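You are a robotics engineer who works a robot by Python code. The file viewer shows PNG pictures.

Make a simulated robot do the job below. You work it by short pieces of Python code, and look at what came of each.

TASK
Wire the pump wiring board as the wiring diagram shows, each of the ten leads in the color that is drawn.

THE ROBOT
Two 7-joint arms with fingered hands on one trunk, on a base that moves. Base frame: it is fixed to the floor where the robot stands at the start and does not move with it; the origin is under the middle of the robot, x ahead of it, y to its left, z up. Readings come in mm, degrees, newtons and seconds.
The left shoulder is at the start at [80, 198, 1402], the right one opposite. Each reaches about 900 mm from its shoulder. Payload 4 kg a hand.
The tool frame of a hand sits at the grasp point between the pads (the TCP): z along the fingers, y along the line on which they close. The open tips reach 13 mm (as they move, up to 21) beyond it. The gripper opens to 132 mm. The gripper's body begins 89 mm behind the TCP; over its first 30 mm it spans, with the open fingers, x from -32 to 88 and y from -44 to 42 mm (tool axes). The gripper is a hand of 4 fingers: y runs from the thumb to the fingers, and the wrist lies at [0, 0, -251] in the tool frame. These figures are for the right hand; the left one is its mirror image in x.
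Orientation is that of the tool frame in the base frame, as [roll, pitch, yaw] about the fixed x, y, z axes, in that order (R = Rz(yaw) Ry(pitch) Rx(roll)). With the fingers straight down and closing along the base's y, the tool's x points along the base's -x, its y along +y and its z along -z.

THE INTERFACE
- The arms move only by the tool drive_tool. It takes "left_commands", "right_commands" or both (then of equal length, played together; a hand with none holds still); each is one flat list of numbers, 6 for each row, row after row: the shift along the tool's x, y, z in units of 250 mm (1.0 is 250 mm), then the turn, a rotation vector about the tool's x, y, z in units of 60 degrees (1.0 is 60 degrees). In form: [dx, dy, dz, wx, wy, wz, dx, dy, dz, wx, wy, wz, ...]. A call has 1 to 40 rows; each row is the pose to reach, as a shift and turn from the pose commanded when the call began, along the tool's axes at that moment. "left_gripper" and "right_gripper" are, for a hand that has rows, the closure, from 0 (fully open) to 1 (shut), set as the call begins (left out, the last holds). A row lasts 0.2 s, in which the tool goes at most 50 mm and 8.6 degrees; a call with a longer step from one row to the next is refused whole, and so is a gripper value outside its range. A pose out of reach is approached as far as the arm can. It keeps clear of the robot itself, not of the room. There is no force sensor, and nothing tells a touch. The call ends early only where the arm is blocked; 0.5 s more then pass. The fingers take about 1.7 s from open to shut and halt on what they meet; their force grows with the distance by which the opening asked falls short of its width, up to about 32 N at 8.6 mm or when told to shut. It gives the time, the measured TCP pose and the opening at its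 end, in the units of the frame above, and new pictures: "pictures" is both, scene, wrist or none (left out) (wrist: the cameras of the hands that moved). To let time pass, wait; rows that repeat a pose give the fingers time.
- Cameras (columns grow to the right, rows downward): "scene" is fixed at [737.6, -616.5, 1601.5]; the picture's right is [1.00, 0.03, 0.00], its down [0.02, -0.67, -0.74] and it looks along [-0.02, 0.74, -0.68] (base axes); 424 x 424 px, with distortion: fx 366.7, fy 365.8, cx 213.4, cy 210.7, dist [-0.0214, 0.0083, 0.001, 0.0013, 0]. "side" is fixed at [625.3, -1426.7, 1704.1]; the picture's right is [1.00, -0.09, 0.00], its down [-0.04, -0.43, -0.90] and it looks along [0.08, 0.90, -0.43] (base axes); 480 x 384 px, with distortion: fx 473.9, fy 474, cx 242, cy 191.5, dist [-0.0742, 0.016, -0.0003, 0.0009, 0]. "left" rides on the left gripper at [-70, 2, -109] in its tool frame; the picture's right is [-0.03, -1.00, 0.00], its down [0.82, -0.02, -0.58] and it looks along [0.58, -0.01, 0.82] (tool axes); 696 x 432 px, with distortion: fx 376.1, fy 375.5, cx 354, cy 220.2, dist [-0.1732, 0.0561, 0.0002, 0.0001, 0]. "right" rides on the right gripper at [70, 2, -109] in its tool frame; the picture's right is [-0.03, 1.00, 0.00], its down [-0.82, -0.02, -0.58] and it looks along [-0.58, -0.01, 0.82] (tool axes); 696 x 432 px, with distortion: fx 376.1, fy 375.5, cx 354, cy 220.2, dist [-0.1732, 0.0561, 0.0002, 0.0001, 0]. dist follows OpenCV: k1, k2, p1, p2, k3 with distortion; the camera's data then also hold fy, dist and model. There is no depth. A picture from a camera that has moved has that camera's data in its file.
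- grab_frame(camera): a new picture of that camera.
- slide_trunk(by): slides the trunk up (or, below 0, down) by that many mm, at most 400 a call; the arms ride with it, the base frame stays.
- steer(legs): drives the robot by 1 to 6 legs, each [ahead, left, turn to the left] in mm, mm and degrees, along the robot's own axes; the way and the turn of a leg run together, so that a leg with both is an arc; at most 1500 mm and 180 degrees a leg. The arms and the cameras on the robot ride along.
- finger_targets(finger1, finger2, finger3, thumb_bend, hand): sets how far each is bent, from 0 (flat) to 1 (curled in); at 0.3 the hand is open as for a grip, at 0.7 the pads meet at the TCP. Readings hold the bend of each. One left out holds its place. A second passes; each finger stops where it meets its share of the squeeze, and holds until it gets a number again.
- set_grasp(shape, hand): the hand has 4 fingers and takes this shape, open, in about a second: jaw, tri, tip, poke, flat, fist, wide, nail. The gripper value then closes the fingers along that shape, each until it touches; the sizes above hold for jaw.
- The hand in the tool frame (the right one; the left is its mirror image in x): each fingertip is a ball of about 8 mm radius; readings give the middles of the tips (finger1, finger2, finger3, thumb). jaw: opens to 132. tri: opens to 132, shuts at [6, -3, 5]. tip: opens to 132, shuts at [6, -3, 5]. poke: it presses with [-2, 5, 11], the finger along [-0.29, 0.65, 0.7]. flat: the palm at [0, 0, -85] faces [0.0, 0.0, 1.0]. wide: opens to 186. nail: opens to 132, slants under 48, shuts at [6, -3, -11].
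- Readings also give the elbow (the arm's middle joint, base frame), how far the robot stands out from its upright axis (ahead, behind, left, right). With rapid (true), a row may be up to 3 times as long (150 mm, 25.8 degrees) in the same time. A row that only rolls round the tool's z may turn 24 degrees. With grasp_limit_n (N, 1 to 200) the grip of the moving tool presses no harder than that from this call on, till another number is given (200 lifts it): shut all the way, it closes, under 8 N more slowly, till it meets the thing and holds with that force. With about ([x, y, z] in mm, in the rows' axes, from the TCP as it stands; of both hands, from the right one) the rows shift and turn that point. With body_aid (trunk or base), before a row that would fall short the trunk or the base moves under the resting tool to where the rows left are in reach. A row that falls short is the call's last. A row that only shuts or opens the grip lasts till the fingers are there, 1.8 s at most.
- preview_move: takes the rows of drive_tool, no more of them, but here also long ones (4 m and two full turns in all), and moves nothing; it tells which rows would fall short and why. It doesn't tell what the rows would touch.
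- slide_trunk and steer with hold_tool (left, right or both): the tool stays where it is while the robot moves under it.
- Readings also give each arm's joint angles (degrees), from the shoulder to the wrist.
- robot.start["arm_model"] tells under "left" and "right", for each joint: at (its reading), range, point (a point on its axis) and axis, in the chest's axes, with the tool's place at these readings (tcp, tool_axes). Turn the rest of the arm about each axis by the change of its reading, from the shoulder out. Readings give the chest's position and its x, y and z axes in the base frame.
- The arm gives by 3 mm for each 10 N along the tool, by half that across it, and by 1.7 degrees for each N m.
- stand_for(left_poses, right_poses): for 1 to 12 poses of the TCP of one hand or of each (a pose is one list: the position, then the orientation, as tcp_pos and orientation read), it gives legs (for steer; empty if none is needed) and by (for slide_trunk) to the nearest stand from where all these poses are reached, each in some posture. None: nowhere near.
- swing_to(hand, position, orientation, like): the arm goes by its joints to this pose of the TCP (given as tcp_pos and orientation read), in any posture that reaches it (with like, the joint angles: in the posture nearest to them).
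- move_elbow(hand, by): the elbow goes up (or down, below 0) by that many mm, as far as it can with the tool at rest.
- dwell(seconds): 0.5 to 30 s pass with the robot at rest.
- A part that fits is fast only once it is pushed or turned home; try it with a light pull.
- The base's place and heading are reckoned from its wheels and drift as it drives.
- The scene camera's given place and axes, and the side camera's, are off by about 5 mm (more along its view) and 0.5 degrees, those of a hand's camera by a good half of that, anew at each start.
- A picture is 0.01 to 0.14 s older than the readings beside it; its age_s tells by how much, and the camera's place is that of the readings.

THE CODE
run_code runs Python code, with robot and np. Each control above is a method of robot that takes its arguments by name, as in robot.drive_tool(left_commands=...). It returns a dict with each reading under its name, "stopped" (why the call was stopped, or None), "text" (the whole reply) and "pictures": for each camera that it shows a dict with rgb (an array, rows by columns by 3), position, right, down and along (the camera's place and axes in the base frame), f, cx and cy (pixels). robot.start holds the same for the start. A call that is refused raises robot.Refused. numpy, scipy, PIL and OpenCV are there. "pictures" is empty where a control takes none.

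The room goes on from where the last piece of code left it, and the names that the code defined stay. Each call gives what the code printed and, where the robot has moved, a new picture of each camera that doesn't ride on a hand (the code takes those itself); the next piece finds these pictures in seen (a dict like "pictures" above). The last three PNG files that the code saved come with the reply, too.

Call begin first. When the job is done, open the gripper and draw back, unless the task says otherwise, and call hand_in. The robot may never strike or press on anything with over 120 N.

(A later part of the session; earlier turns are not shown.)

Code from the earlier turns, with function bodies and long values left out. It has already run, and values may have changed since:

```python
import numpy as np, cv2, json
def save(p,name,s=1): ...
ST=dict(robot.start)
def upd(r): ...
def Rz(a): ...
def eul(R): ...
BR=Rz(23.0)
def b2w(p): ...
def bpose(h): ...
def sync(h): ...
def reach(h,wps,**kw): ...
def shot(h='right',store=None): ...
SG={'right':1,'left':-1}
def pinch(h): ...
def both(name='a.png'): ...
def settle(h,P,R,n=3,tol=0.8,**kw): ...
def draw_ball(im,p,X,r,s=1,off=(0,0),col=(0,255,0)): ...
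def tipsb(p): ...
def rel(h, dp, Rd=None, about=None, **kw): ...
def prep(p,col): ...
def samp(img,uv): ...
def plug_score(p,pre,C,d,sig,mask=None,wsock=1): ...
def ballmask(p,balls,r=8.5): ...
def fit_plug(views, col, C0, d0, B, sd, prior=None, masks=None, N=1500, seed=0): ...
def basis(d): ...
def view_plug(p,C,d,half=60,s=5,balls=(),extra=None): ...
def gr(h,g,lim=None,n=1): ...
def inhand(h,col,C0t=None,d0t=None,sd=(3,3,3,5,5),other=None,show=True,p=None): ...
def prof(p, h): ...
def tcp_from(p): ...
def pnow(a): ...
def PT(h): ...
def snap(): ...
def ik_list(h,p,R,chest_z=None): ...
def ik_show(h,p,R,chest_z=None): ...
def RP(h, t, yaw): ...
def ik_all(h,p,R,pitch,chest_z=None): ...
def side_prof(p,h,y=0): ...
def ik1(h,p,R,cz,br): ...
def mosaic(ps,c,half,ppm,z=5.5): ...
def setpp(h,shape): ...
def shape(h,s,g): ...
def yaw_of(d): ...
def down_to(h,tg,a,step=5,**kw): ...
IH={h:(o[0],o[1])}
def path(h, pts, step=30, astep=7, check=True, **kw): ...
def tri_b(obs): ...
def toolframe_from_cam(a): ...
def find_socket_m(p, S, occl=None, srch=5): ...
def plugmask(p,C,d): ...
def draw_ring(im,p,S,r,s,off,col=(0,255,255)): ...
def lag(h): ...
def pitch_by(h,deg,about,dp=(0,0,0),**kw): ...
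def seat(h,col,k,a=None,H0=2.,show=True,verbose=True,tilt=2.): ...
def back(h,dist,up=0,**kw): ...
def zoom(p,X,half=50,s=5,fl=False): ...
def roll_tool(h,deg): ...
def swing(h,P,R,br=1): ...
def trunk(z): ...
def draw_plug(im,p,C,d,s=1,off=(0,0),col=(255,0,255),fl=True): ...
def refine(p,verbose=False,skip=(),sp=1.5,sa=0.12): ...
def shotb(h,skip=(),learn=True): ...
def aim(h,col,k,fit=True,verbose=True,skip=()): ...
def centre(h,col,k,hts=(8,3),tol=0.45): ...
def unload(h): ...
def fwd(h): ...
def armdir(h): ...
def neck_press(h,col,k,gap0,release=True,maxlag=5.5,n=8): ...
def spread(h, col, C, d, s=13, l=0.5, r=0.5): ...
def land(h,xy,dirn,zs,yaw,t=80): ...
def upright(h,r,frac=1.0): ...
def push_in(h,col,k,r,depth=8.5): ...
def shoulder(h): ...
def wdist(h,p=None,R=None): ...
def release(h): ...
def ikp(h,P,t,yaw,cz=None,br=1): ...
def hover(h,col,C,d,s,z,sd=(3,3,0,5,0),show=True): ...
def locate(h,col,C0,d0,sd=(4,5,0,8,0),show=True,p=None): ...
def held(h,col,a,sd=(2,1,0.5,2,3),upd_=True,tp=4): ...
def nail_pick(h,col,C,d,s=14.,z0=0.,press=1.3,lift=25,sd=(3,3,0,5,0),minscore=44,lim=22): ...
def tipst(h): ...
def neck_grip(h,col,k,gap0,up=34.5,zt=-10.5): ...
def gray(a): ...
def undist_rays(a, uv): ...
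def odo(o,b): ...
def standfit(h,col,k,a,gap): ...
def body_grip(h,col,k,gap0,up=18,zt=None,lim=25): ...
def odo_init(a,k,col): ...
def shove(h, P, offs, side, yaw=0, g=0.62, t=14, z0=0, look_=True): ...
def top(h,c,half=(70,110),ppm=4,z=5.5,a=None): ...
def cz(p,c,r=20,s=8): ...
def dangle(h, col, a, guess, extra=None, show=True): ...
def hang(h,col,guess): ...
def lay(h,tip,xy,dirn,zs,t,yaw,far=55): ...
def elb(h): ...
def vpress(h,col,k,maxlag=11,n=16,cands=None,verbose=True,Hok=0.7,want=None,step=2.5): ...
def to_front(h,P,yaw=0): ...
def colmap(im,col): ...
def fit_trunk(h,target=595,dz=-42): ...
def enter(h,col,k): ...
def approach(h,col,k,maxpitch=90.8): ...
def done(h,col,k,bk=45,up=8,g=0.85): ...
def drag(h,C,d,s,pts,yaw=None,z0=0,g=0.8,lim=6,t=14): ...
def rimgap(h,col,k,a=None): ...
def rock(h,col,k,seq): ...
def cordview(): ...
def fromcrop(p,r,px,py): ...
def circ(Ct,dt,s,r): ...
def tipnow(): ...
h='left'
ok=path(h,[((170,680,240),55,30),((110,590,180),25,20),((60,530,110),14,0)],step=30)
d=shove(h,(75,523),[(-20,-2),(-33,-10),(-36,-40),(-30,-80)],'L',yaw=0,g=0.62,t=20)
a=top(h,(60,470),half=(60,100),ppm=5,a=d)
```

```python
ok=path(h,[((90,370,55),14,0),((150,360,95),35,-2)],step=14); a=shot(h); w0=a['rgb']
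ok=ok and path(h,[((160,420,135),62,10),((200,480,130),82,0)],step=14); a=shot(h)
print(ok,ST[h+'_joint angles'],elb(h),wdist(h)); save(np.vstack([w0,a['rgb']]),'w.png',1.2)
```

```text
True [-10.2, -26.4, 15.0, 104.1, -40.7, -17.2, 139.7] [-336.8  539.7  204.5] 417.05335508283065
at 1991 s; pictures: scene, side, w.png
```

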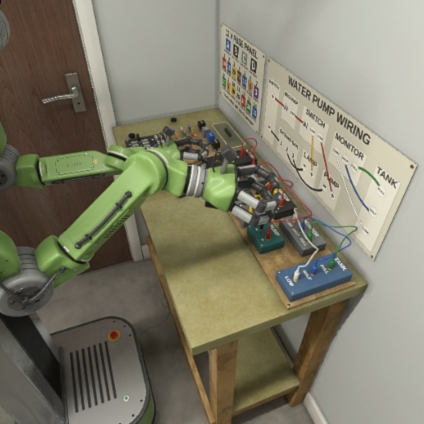

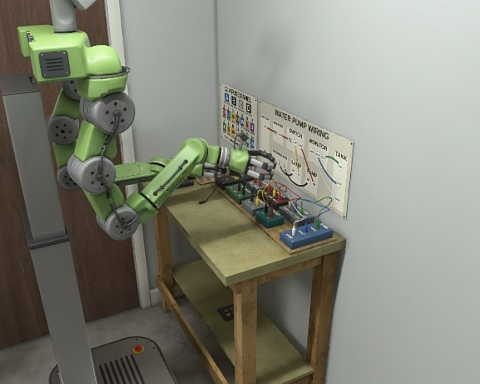

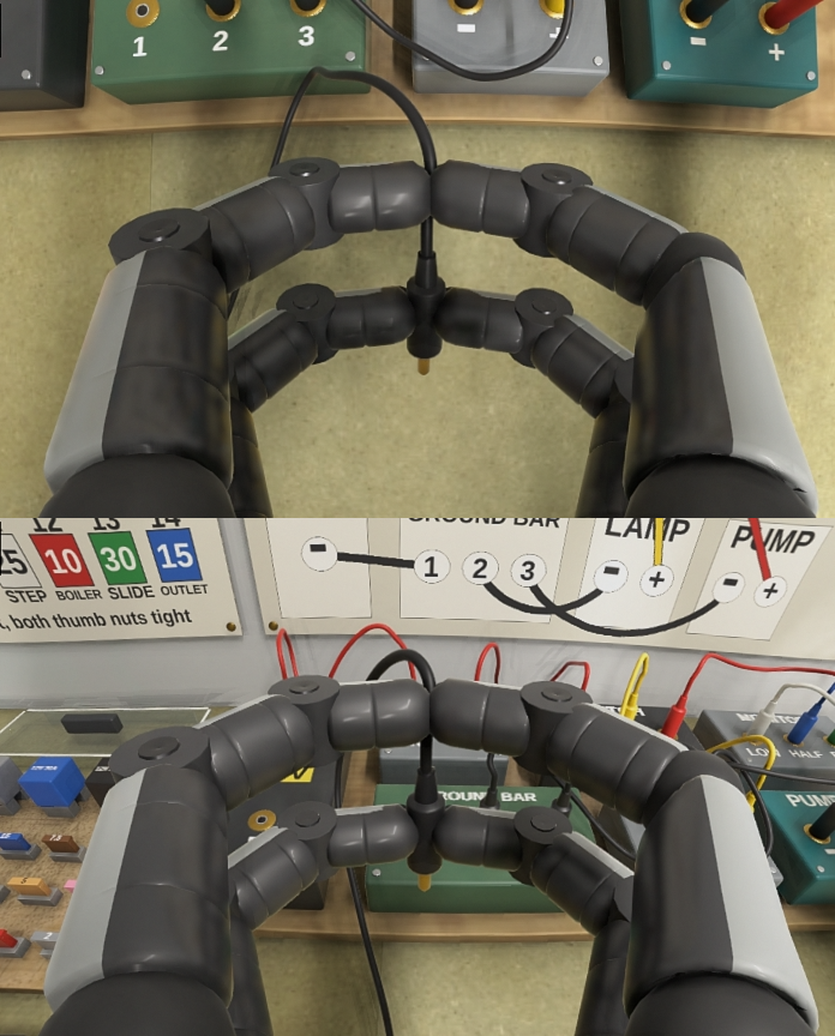

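```python
trunk(1410); rel(h,[0,0,-25],step=10)
ok=path(h,[((225,492,118),88,-8),((245,494,110),90,-16)],step=10,astep=3); print(ok,ST[h+'_joint angles'],elb(h),wdist(h),pinch(h))
r=aim(h,'black','G1'); save(r['a']['rgb'],'w.png',1.4); save(np.hstack([r['im'],r['raw']]),'aim.png'); print(IH[h])
```

```text
chest 1408.6
True [7.9, -7.7, -1.8, 89.0, -74.6, 29.2, 147.5] [-281.12  524.22  224.2 ] 510.66969978426397 [243.82 495.79 111.44]
Ct [34.74  0.05 -7.51] tilt [-8.65  2.19] sc 49 | n 0 [ 1.36 -0.74  0.95] off [1.23 0.24] err 0.018 | tip-sock [-32.37   9.96  42.49]
(array([34.74,  0.05, -7.51]), array([ 0.99, -0.  , -0.15]))
at 1996 s; pictures: scene, side, w.png, aim.png
```

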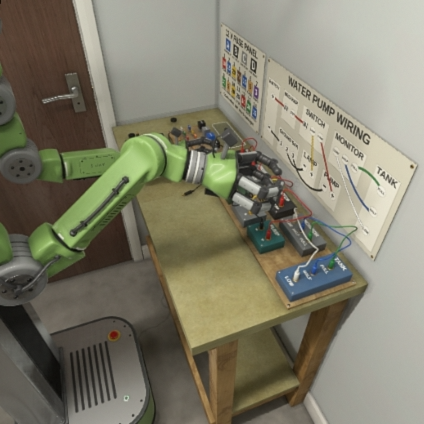

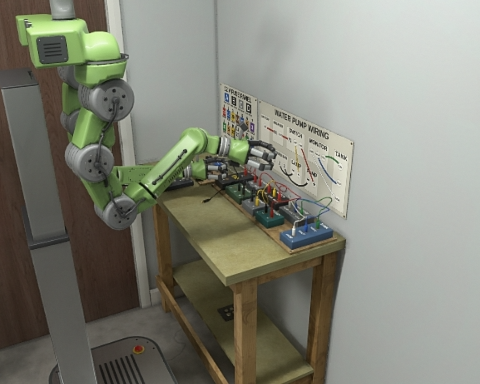

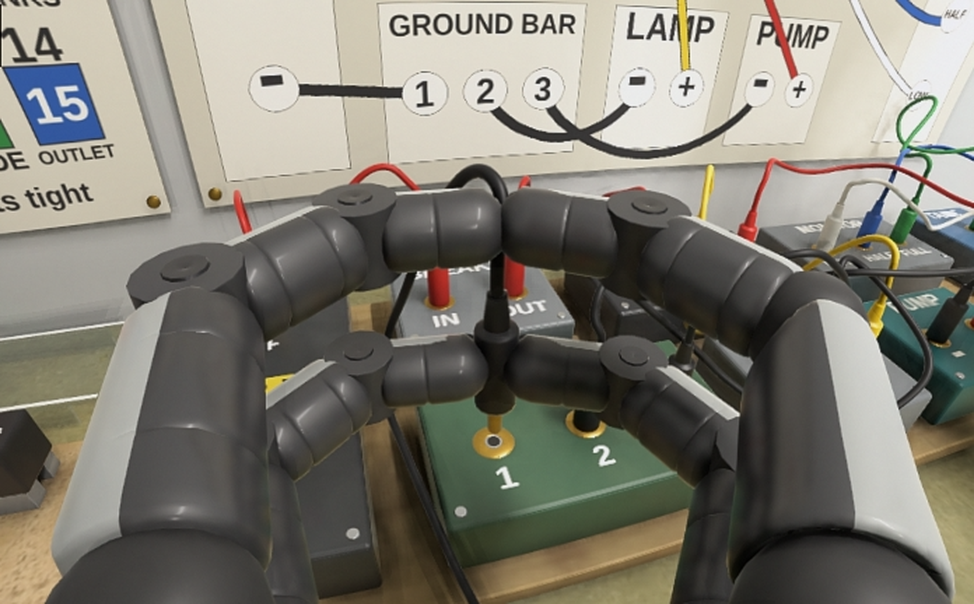

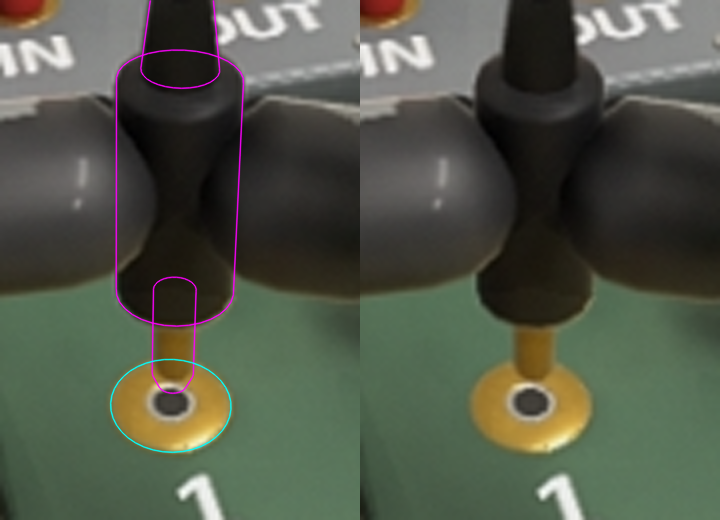

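```python
rel(h,[0,0,0],Rz(-3),about=IH[h][0]+12*IH[h][1])
r=approach(h,'black','G1',maxpitch=91.2); print(ST[h+'_joint angles'])
```

```text
Ct [34.79 -0.03 -6.99] tilt [-5.55  1.84] sc 46 | n 1 [ 1.36 -0.74  0.95] off [0.5  0.63] err 0.029 | tip-sock [ 1.04 -0.01 17.64]
Ct [34.79 -0.03 -6.99] tilt [-5.48  1.83] sc 0 | n 1 [ 1.36 -0.74  0.95] off [-0.18  0.17] err 0.024 | tip-sock [ 1.11 -1.3   5.66]
elbow [-229.32  530.58  220.9 ] wd 566 pitch 91.3
[7.4, 3.1, -6.1, 73.9, -63.5, 37.5, 129.7]
at 1999 s; pictures: scene, side, w.png, aim.png
```

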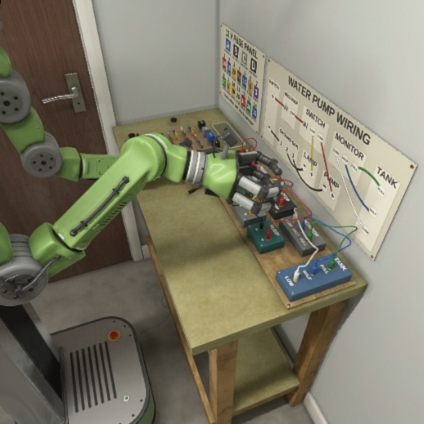

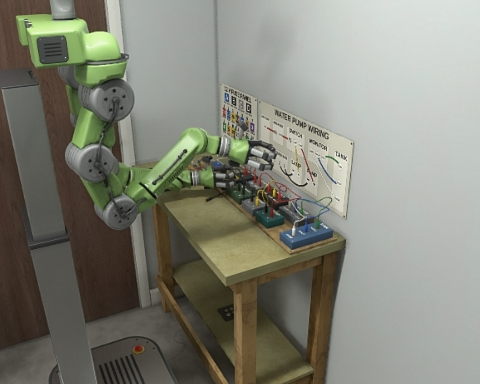

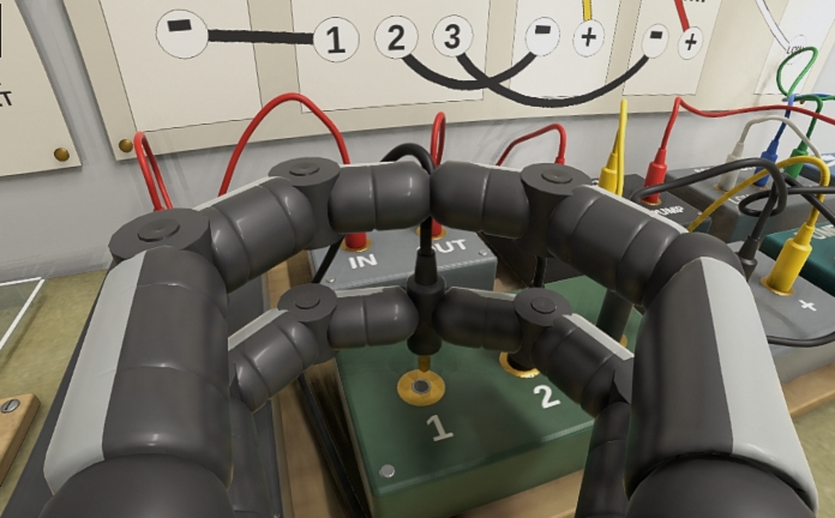

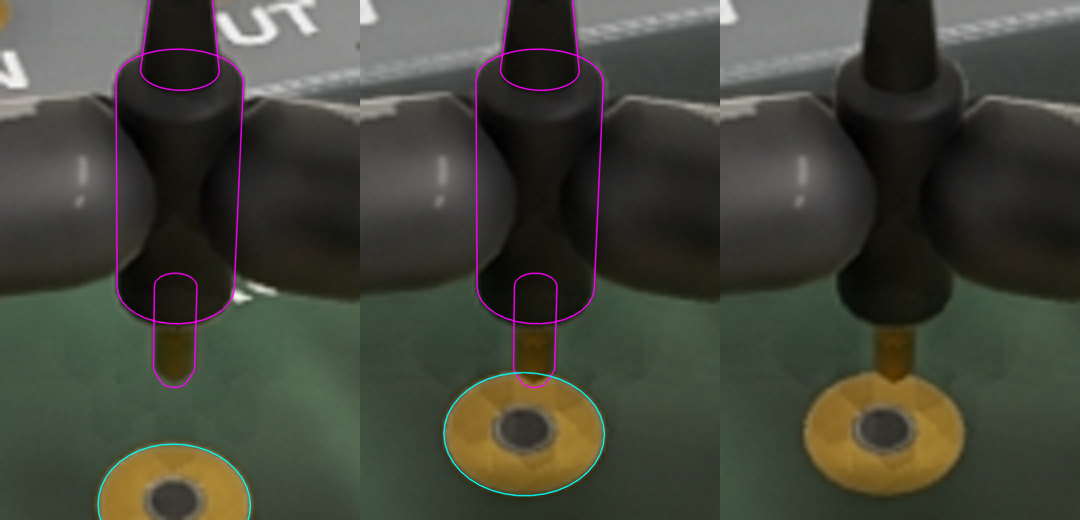

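```python
H=enter(h,'black','G1'); print(H)
```

```text
Ct [34.79 -0.03 -6.99] tilt [-5.49  1.94] sc 0 | n 1 [ 1.36 -0.74  0.95] off [1.44 1.18] err 0.039 | tip-sock [-1.11  0.88  5.18]
lag [-0.31  1.37  2.73] tip-sock [-0.21  0.18 -1.84] [ 0.16  0.1  -4.59] H 9.5
after entry [ 0.16  0.11 -4.59]
9.508638125757585
at 2003 s; pictures: scene, side, push.png
```

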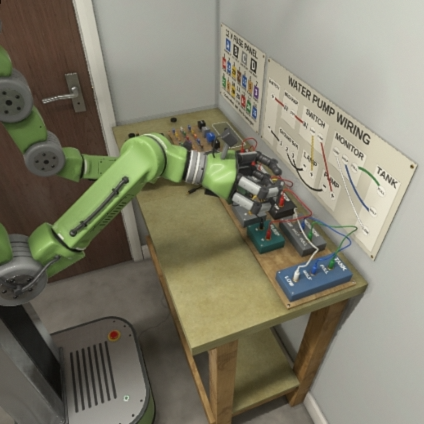

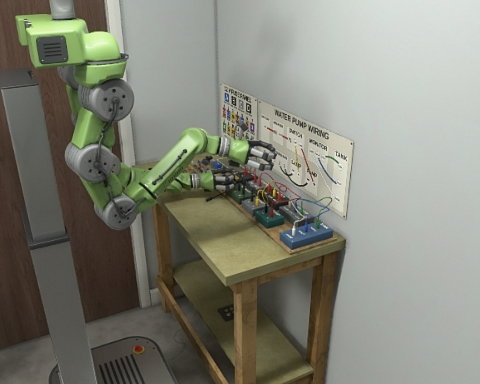

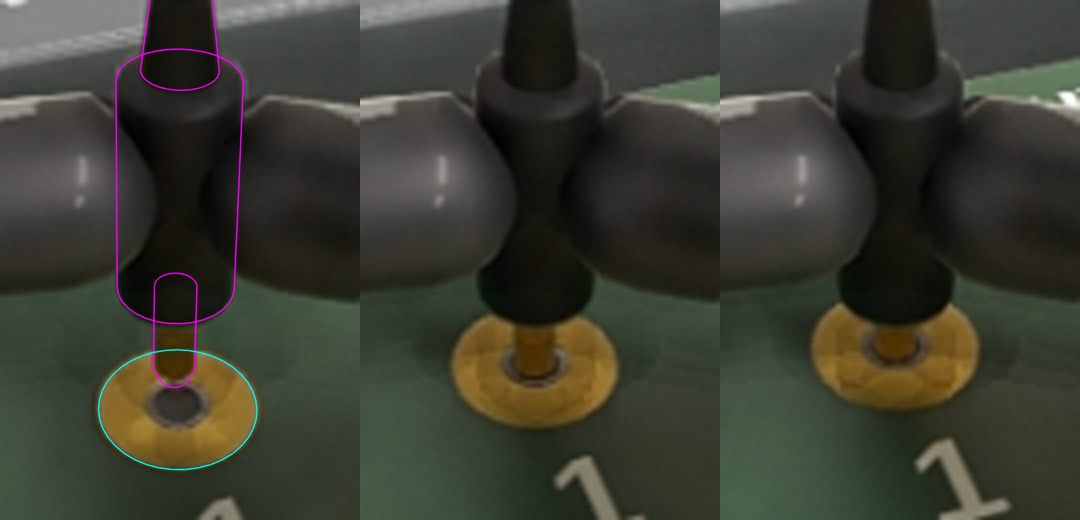

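```python
back(h,2.0,-1.5,step=1.0,tol=10)
vpress(h,'black','G1',Hok=1.0,g0=7.5)
```

```text
stand gap 6.6 lean [0.18 0.24] sc 39 H0 6.9
down/load: 0.5/2.0(-0.9,-0.0)H6.0 1.8/3.2(-0.7,-0.0)H5.2 3.1/4.4(-0.0,-0.2)H4.5 7.0/3.0(-0.2,-0.1)H2.5 7.2/5.3(-0.2,-0.2)H1.9 7.5/7.5(0.1,-0.3)H1.9 7.7/9.8(0.1,-0.3)H2.2 7.8/10.9(-0.0,-0.2)H2.4 8.0/10.8(-0.0,-0.2)H3.2 8.0/11.0(-0.0,-0.2)H3.3 7.9/11.1(-0.1,-0.0)H2.0 (44, 6)
at 2012 s; pictures: scene, side, w.png, press.png
```

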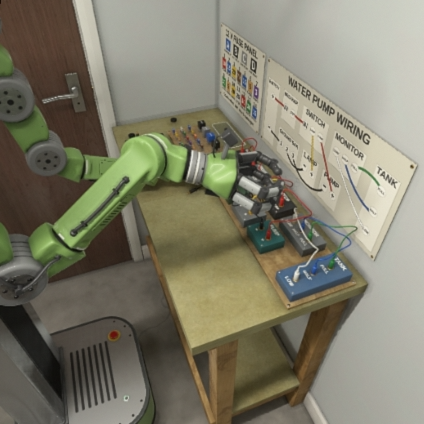

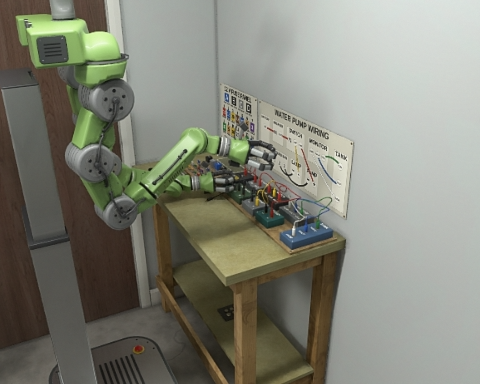

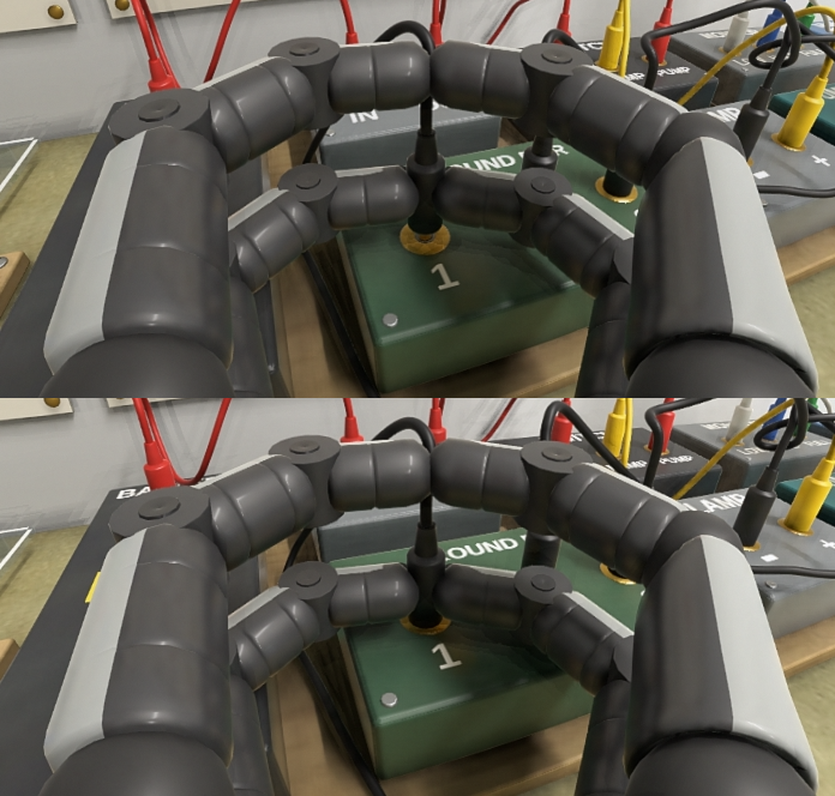

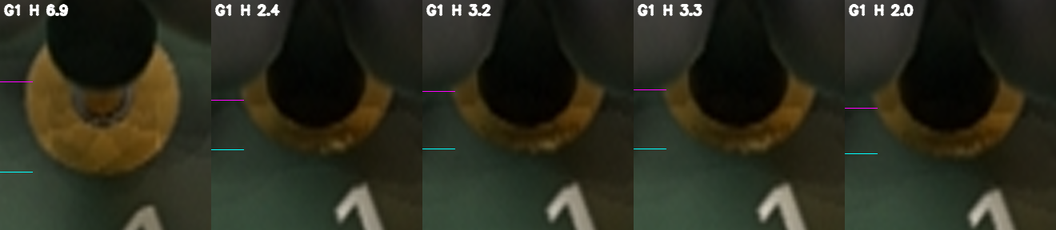

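```python
a=done(h,'black','G1',bk=55,up=10,g=0.86); save(a['rgb'],'w.png',1.4); print(rimgap(h,'black','G2',a)[0])
```

```text
G1 after release H 0.9, from afar 1.2
1.4990505769585034
at 2016 s; pictures: scene, side, g.png, w.png
```

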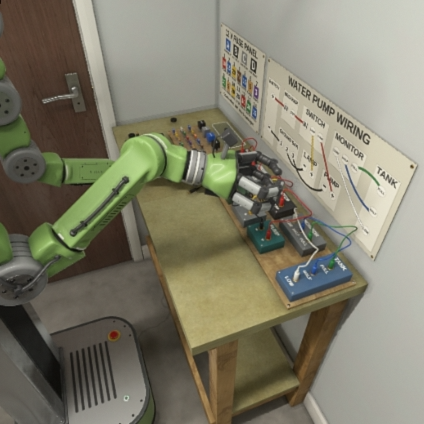

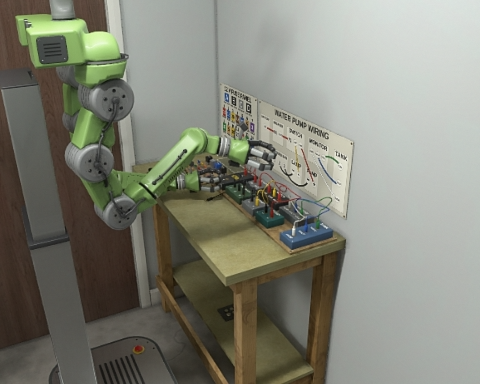

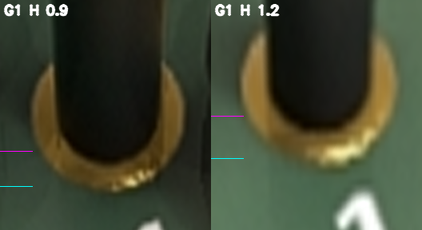

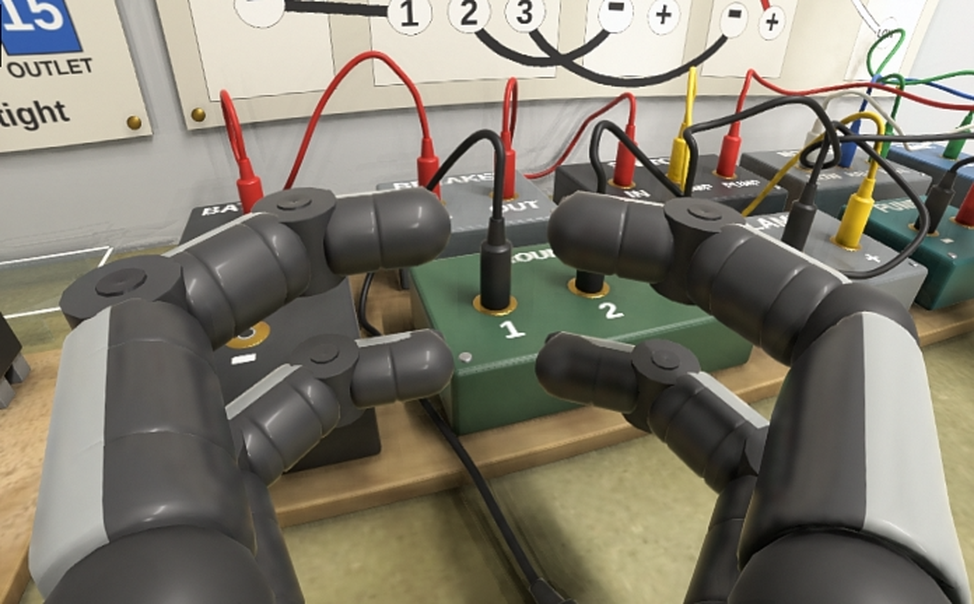

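```python
ok=path(h,[((205,495,125),88,-8),((195,490,135),82,3)],step=12,astep=3); print(ok,ST[h+'_joint angles'])
ok=ok and path(h,[((170,490,140),62,16),((120,490,110),22,12)],step=20); print(ok,ST[h+'_joint angles'])
trunk(1390)
a=top(h,(160,490),half=(70,90),ppm=5); save(a['rgb'],'w.png',1.3)
```

```text
True [-10.9, -44.5, 54.3, 63.8, 54.4, 19.1, 29.0]
True [-8.7, -50.1, 92.7, 47.7, 147.8, 83.0, -91.1]
chest 1391.5
at 2024 s; pictures: scene, side, top.png, w.png
```

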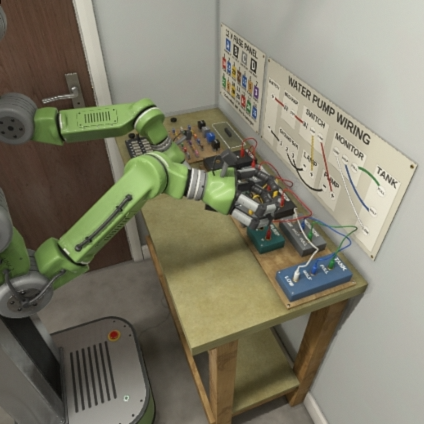

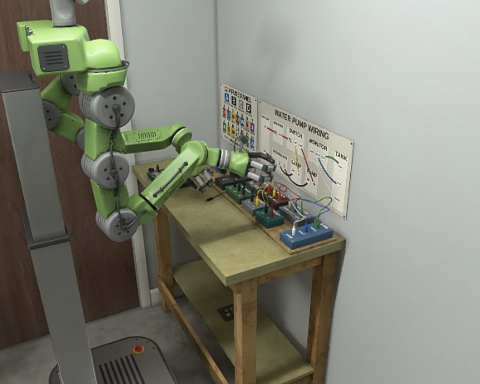

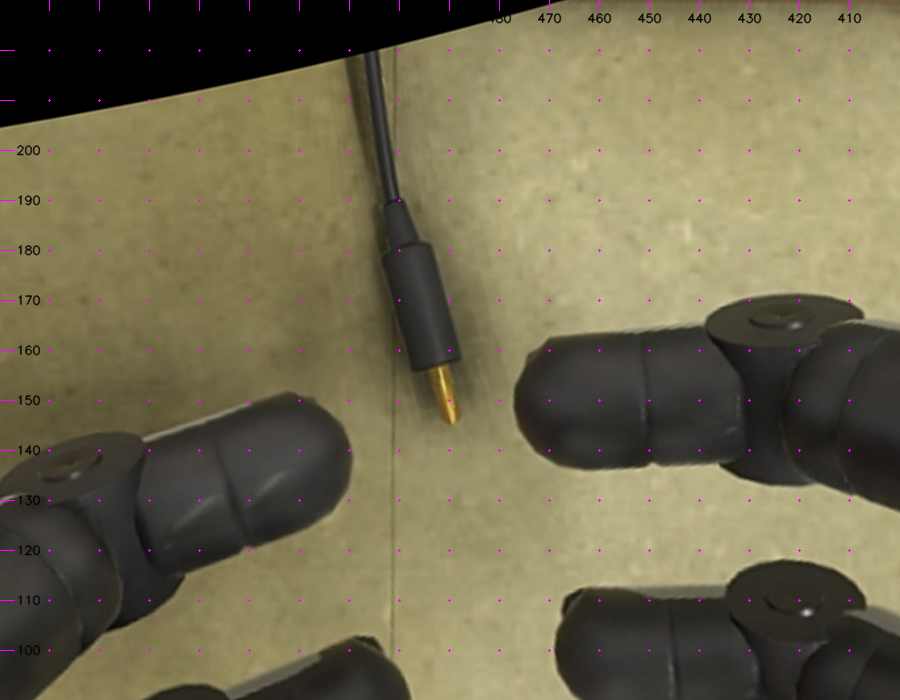

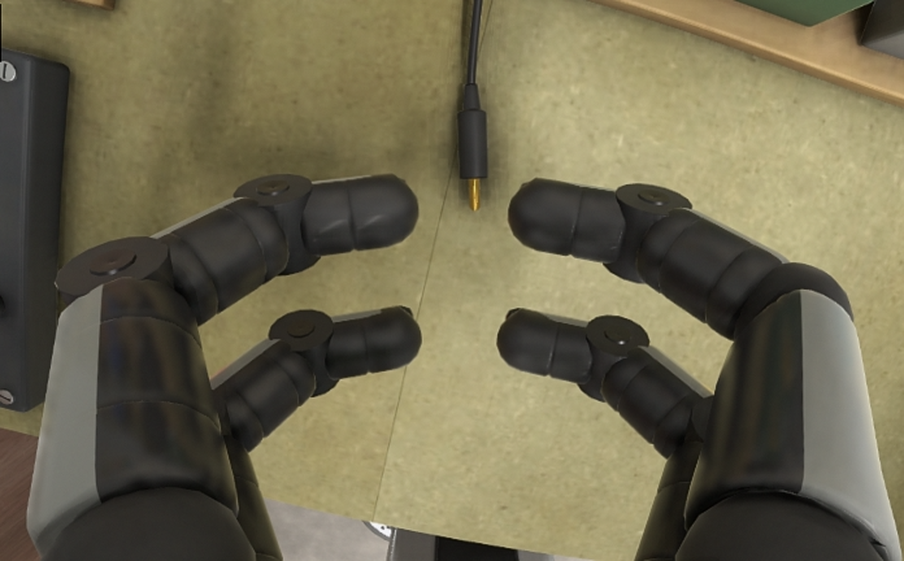

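```python
print(elb(h),ST[h+'_joint angles']); print([j['range'] for j in robot.start['arm_model'][h]['joints']] if 'joints' in robot.start['arm_model'][h] else robot.start['arm_model'][h])
def chk(pts):
    p,R=bpose(h); z=R[:,2]; y=R[:,1]*(-SG[h]); yaw0=np.degrees(np.arctan2(-y[0],y[1])); t0=np.degrees(np.arctan2(z@Rz(yaw0)[:,0],-z[2])); prev=(pinch(h),t0,yaw0); w=[]
    for P,t,yw in pts:
        P=np.array(P,float); n=max(1,int(np.ceil(max(np.linalg.norm(P-prev[0])/40,np.hypot(t-prev[1],yw-prev[2])/8))))
        for k in range(1,n+1):
            f=k/n; Rk=RP(h,prev[1]+(t-prev[1])*f,prev[2]+(yw-prev[2])*f); w.append((prev[0]+(P-prev[0])*f-Rk@PT(h),Rk))
        prev=(P,t,yw)
    return reach(h,w,step=49,astep=8.5)
print(chk([((140,490,30),0,12),((140,490,8),0,12)]))
print(chk([((140,490,30),0,12),((160,520,100),45,0),((240,565,110),90,0),((280,571,58),90,0)]))
```

```text
[-253.76  520.86  331.9 ] [-8.8, -49.8, 91.6, 48.7, 147.6, 83.4, -91.1]
{'at': [2.23, -58.64, 78.86, 89.56, 124.79, 141.68, -147.44], 'range': [[-107.0, 107.0], [-66.0, 124.0], [-26.0, 95.0], [2.0, 147.0], [-164.0, 164.0], [-164.0, 164.0], [-172.0, 172.0]], 'point': [[78.8, 197.2, 100.3], [78.8, 197.2, 0.2], [-64.4, 191.7, -87.3], [27.5, 195.3, -232.3], [131.5, 199.3, -233.1], [326.6, 206.9, -162.8], [326.6, 206.9, -232.8]], 'axis': [[-0.0008, -0.0002, 1.0], [0.0389, -0.9992, -0.0002], [0.0389, -0.9992, -0.0002], [0.0389, -0.9992, -0.0002], [-0.94, -0.0366, -0.3391], [-0.7304, 0.4659, 0.4994], [-0.0011, -0.0001, 1.0]], 'slides': [False, False, False, False, False, False, False], 'tcp': [326.8, 207.0, -414.1], 'tool_axes': [[-1.0, 0.0, -0.0011], [0.0, 1.0, 0.0001], [0.0011, 0.0001, -1.0]]}
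True
NOREACH left hand would fall short: row 11, 12, 13, 14, 15, 16, 17 (row 11: joint 5 at its end (1 is at the shoulder); short by 13.0 mm and 7.0 degrees; another posture of the arm reaches the last pose; with body_aid the robot looks for a place from which the rows are in reach)
False
at 2024 s; pictures: scene, side
```

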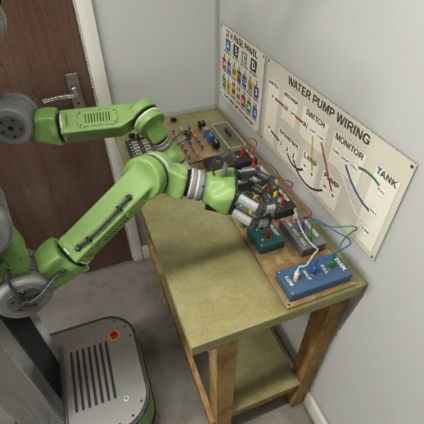

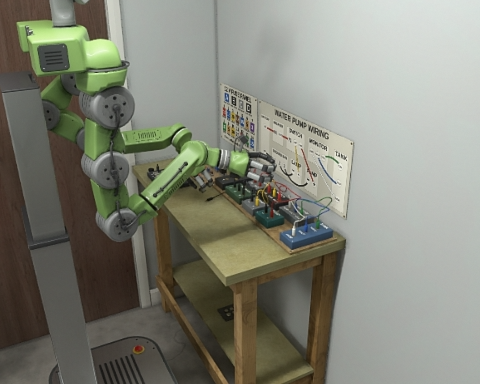

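```python
ok=path(h,[((130,520,240),25,12)],step=30); print(ok,ST[h+'_joint angles'],elb(h))
```

```text
True [-3.5, -38.7, 86.1, 78.1, 128.3, 126.5, -121.1] [-221.34  522.74  317.9 ]
at 2027 s; pictures: scene, side
```

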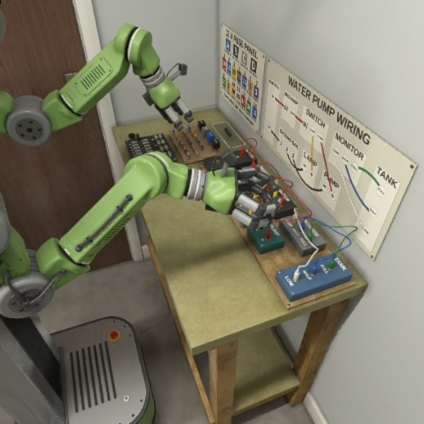

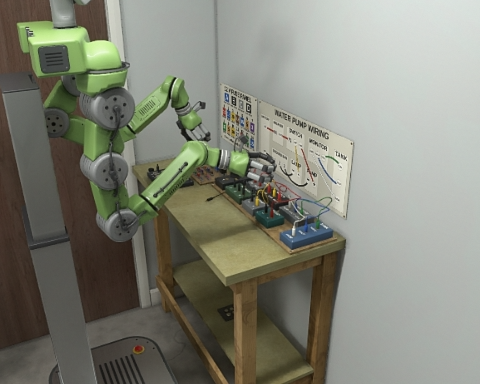

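```python
R=RP(h,62,20); p=np.array([190,560,270.])-R@PT(h)
try:
    r=upd(robot.swing_to(hand=h,position=[float(x) for x in b2w(p)],orientation=[float(x) for x in eul(BR@R)],like=[0.,-20.,28.,112.,25.,-75.,125.])); sync(h); sync('right')
    print(r['stopped'],ST[h+'_joint angles'],pinch(h),elb(h))
except robot.Refused as e: print('refused',e)
```

```text
None [-6.9, -40.1, 62.8, 100.1, -4.5, -78.3, 137.4] [190.59 559.81 270.73] [-275.43  527.12  265.8 ]
at 2031 s; pictures: scene, side
```

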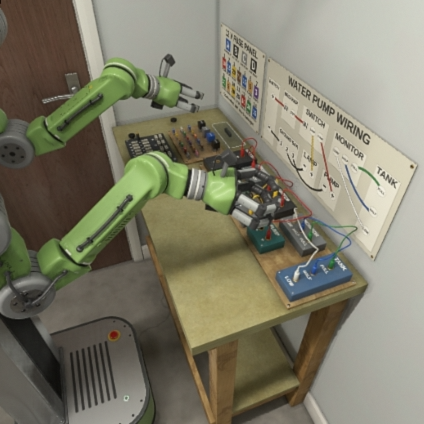

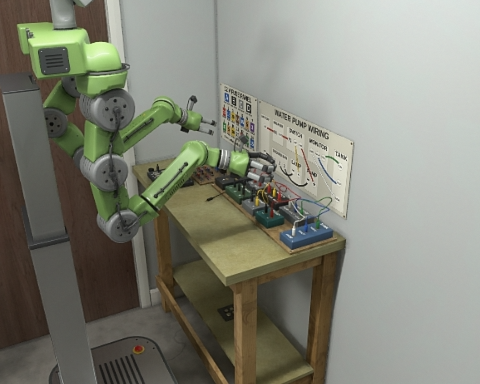

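```python
ok=path(h,[((160,510,160),35,22),((160,497,80),22,14)],step=25); print(ok,ST[h+'_joint angles'])
e=drag(h,(157,492.5),(-0.97,-0.245),13,[(155,496,12),(138,497,10)],yaw=14,g=0.84,t=22)
a=top(h,(140,495),half=(55,80),ppm=6,a=e); print(ST[h+'_joint angles'])
```

```text
True [-6.7, -27.3, 63.0, 68.2, 23.0, -100.1, 141.5]
[-6.7, -34.6, 65.0, 73.4, 24.0, -99.3, 137.8]
at 2046 s; pictures: scene, side, drag.png, top.png
```

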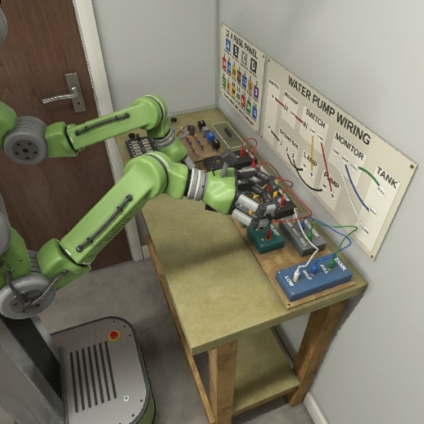

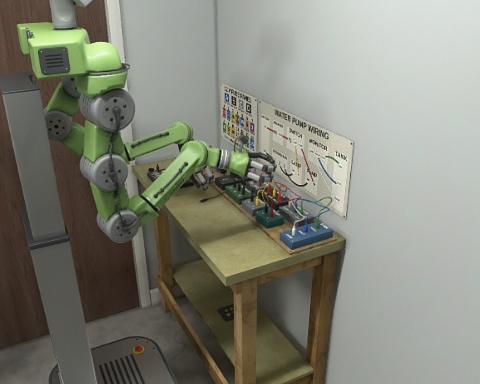

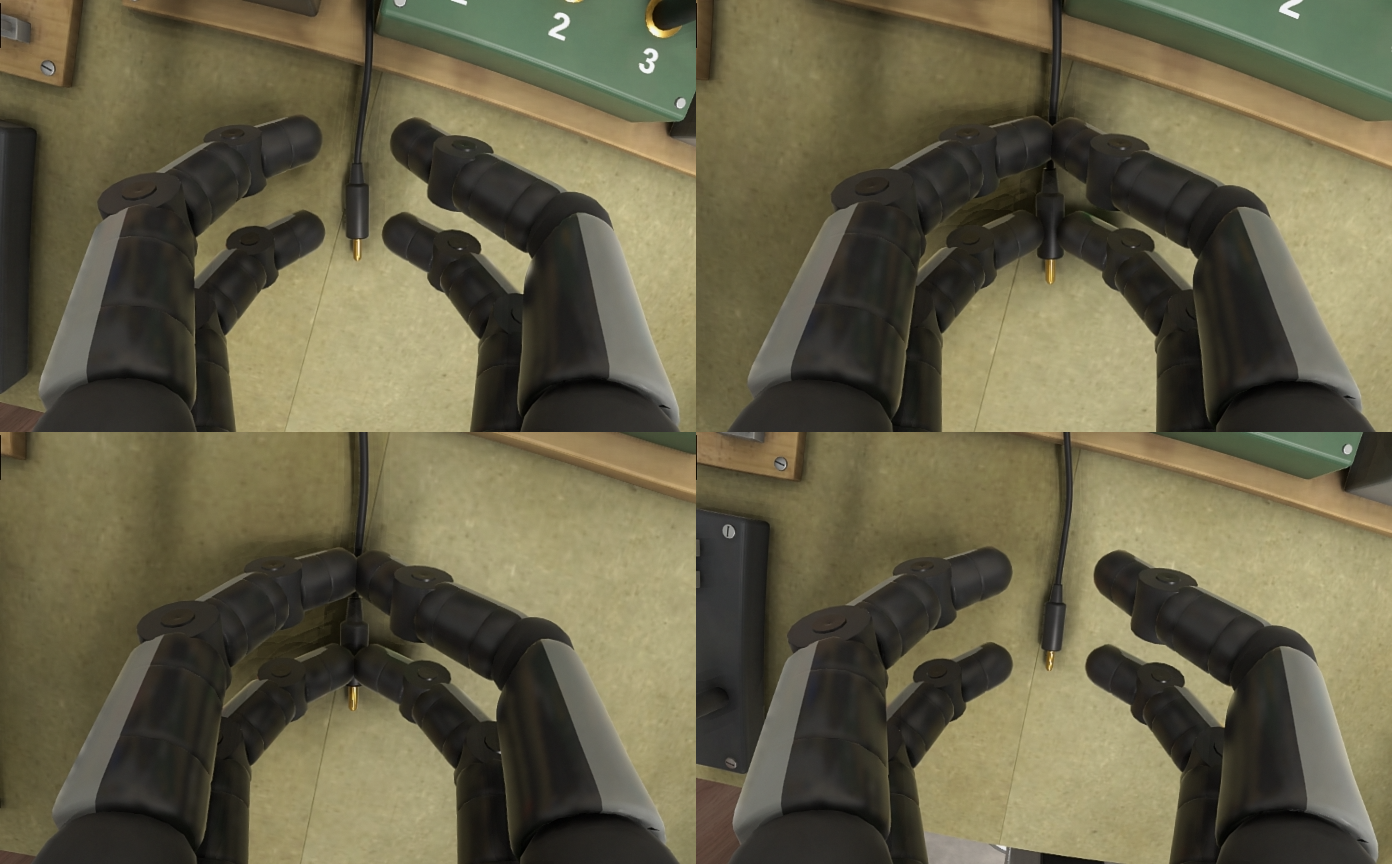

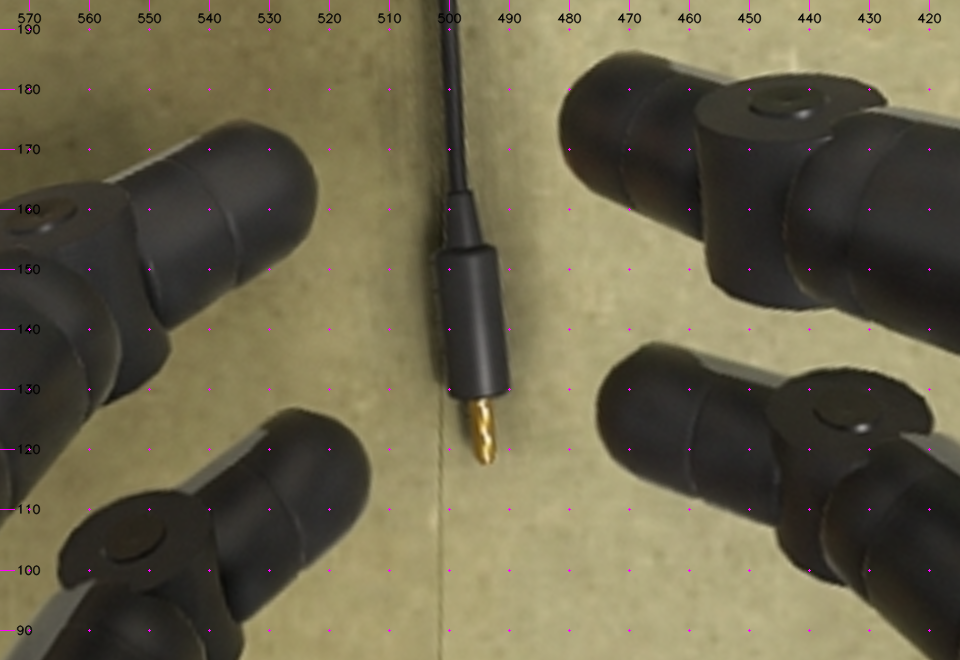

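```python
shape(h,'nail',0.85)
nail_pick(h,'black',(129,495,0),(-0.995,-0.1,0),s=16.3,minscore=28); print(ST[h+'_joint angles']); a=shot(h); save(a['rgb'],'w.png',1.3)
```

```text
plug [128.51 496.     5.5 ] yaw 6 score 44.0
down [146.97 495.61   8.54] target [144.71 497.74   8.5 ]
[0.76, 0.74, 0.74, 0.85] [[-18.5, 3.6, -11.2], [17.8, 9.9, -13.0], [17.9, -9.6, -12.5], [-17.8, -6.5, -10.4]] 0.1
held [35.68  0.23 -7.58] [-0.76 -8.46] score 47
[-3.0, -10.3, 60.3, 44.5, 38.2, -115.5, 138.0]
at 2056 s; pictures: scene, side, loc.png, w.png
```

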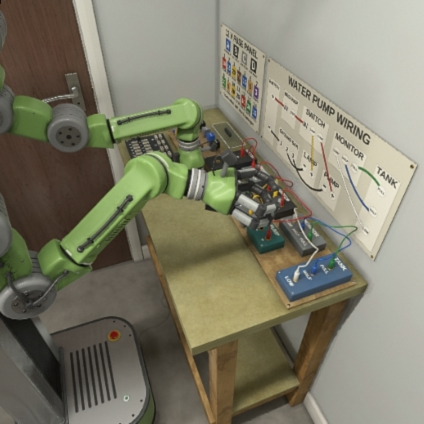

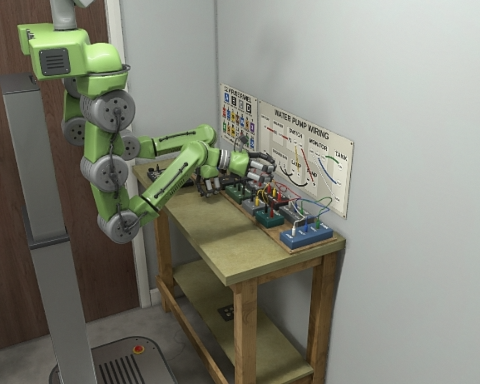

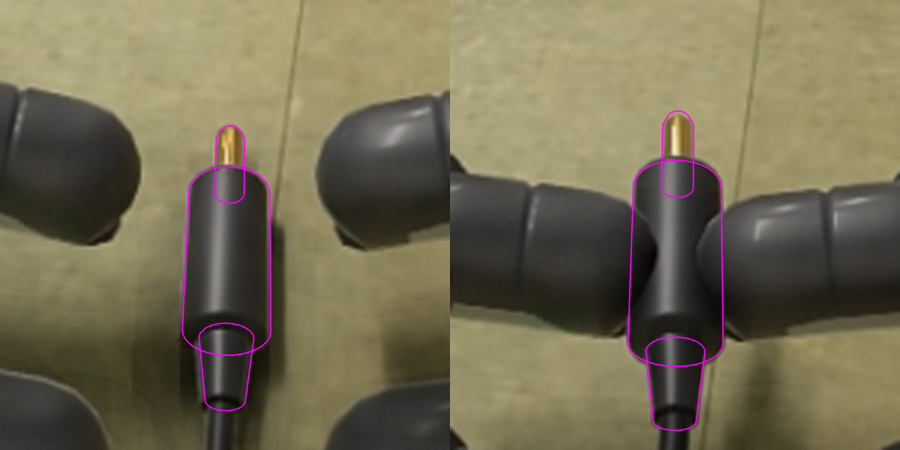

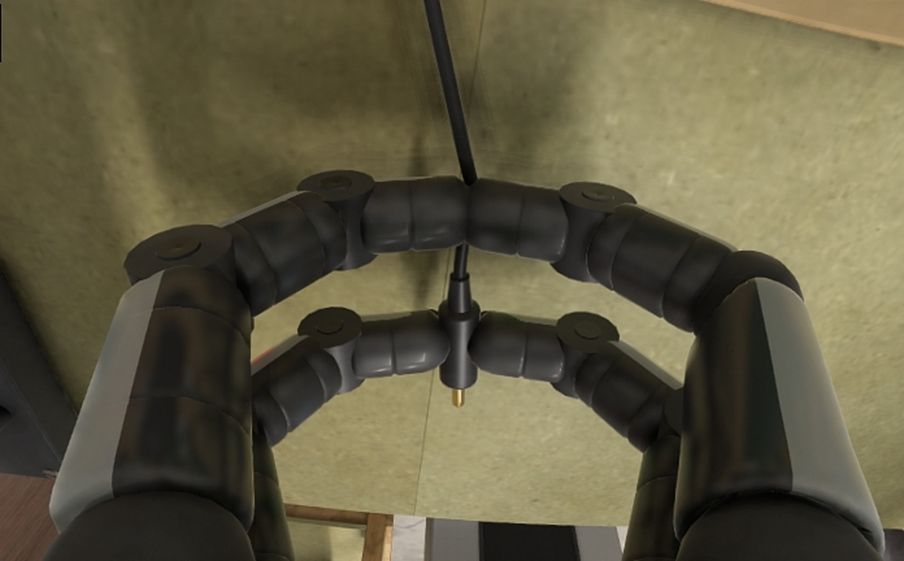

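```python
ok=path(h,[((160,520,85),25,15),((190,550,125),60,22),((235,563,120),86,13)],step=14,astep=5)
print(ok,ST[h+'_joint angles'],elb(h),wdist(h),ST['chest position'])
r=aim(h,'black','B-'); save(r['a']['rgb'],'w.png',1.4); save(np.hstack([r['im'],r['raw']]),'aim.png'); print(IH[h])
```

```text
True [-3.1, -18.8, 12.3, 95.3, -72.5, -20.2, 173.7] [-303.1   531.81  202.2 ] 458.98686114841144 [232.5, -66.6, 1382.7]
Ct [35.32 -0.03 -6.92] tilt [-10.91  -3.78] sc 46 | n 0 [ 1.36 -0.74  0.95] off [ 0.65 -0.67] err 0.013 | tip-sock [-50.21  -7.96  52.13]
(array([35.32, -0.03, -6.92]), array([ 0.99, -0.02, -0.12]))
at 2061 s; pictures: scene, side, w.png, aim.png
```

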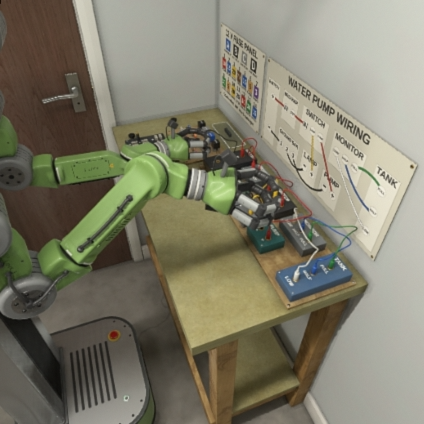

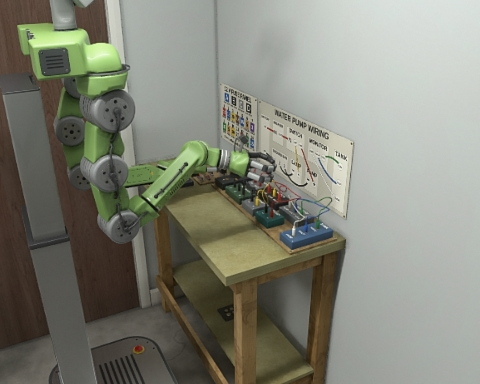

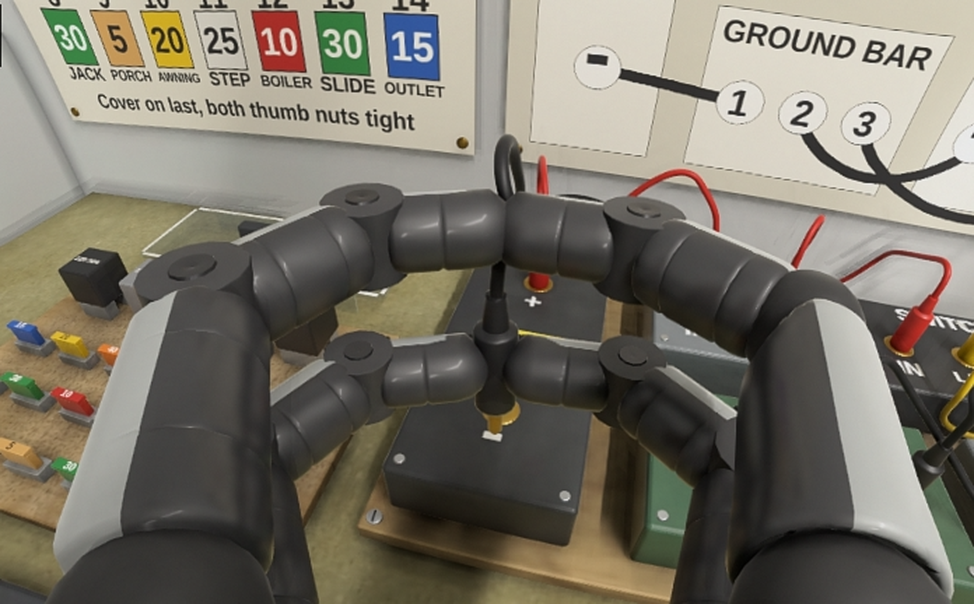

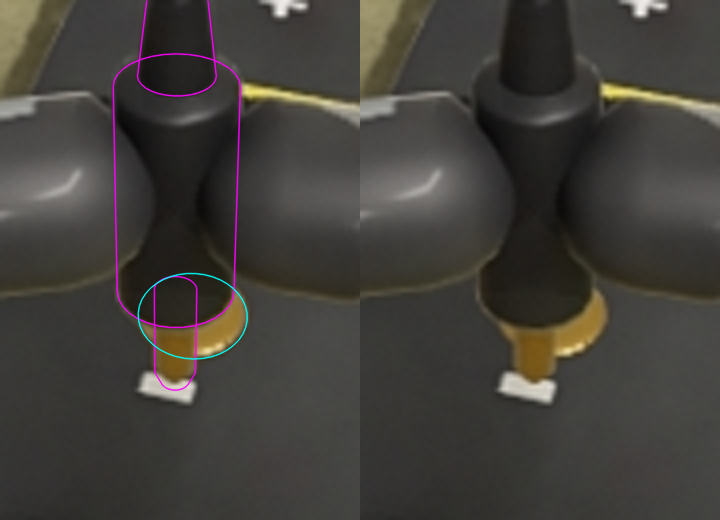

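```python
ok=path(h,[((235,563,122),82,1)],step=10,astep=3); print(ok,ST[h+'_joint angles'])
upd(robot.slide_trunk(by=25.,hold_tool=h)); sync('left'); sync('right'); print(ST[h+'_joint angles'])
ok=path(h,[((255,568,108),90,-1),((275,570,100),91,1)],step=8,astep=2); print(ok,ST[h+'_joint angles'],elb(h),wdist(h))
r=aim(h,'black','B-'); save(r['a']['rgb'],'w.png',1.4); save(np.hstack([r['im'],r['raw']]),'aim.png'); print(IH[h])
```

```text
True [7.9, -18.5, 10.6, 99.3, 36.8, -13.2, 59.3]
[7.8, -15.7, 6.1, 97.4, 49.0, -9.8, 45.3]
True [8.3, 1.9, -12.9, 88.9, 157.8, -16.9, -59.8] [-256.77  528.87  211.2 ] 532.2682333537526
Ct [35.48 -0.07 -6.52] tilt [-4.52 -1.49] sc 40 | n 1 [ 1.36 -0.74  0.95] off [-0.    0.27] err 0.034 | tip-sock [-8.25 -1.18 31.3 ]
(array([35.48, -0.07, -6.52]), array([ 1.  , -0.02, -0.09]))
at 2066 s; pictures: scene, side, w.png, aim.png
```

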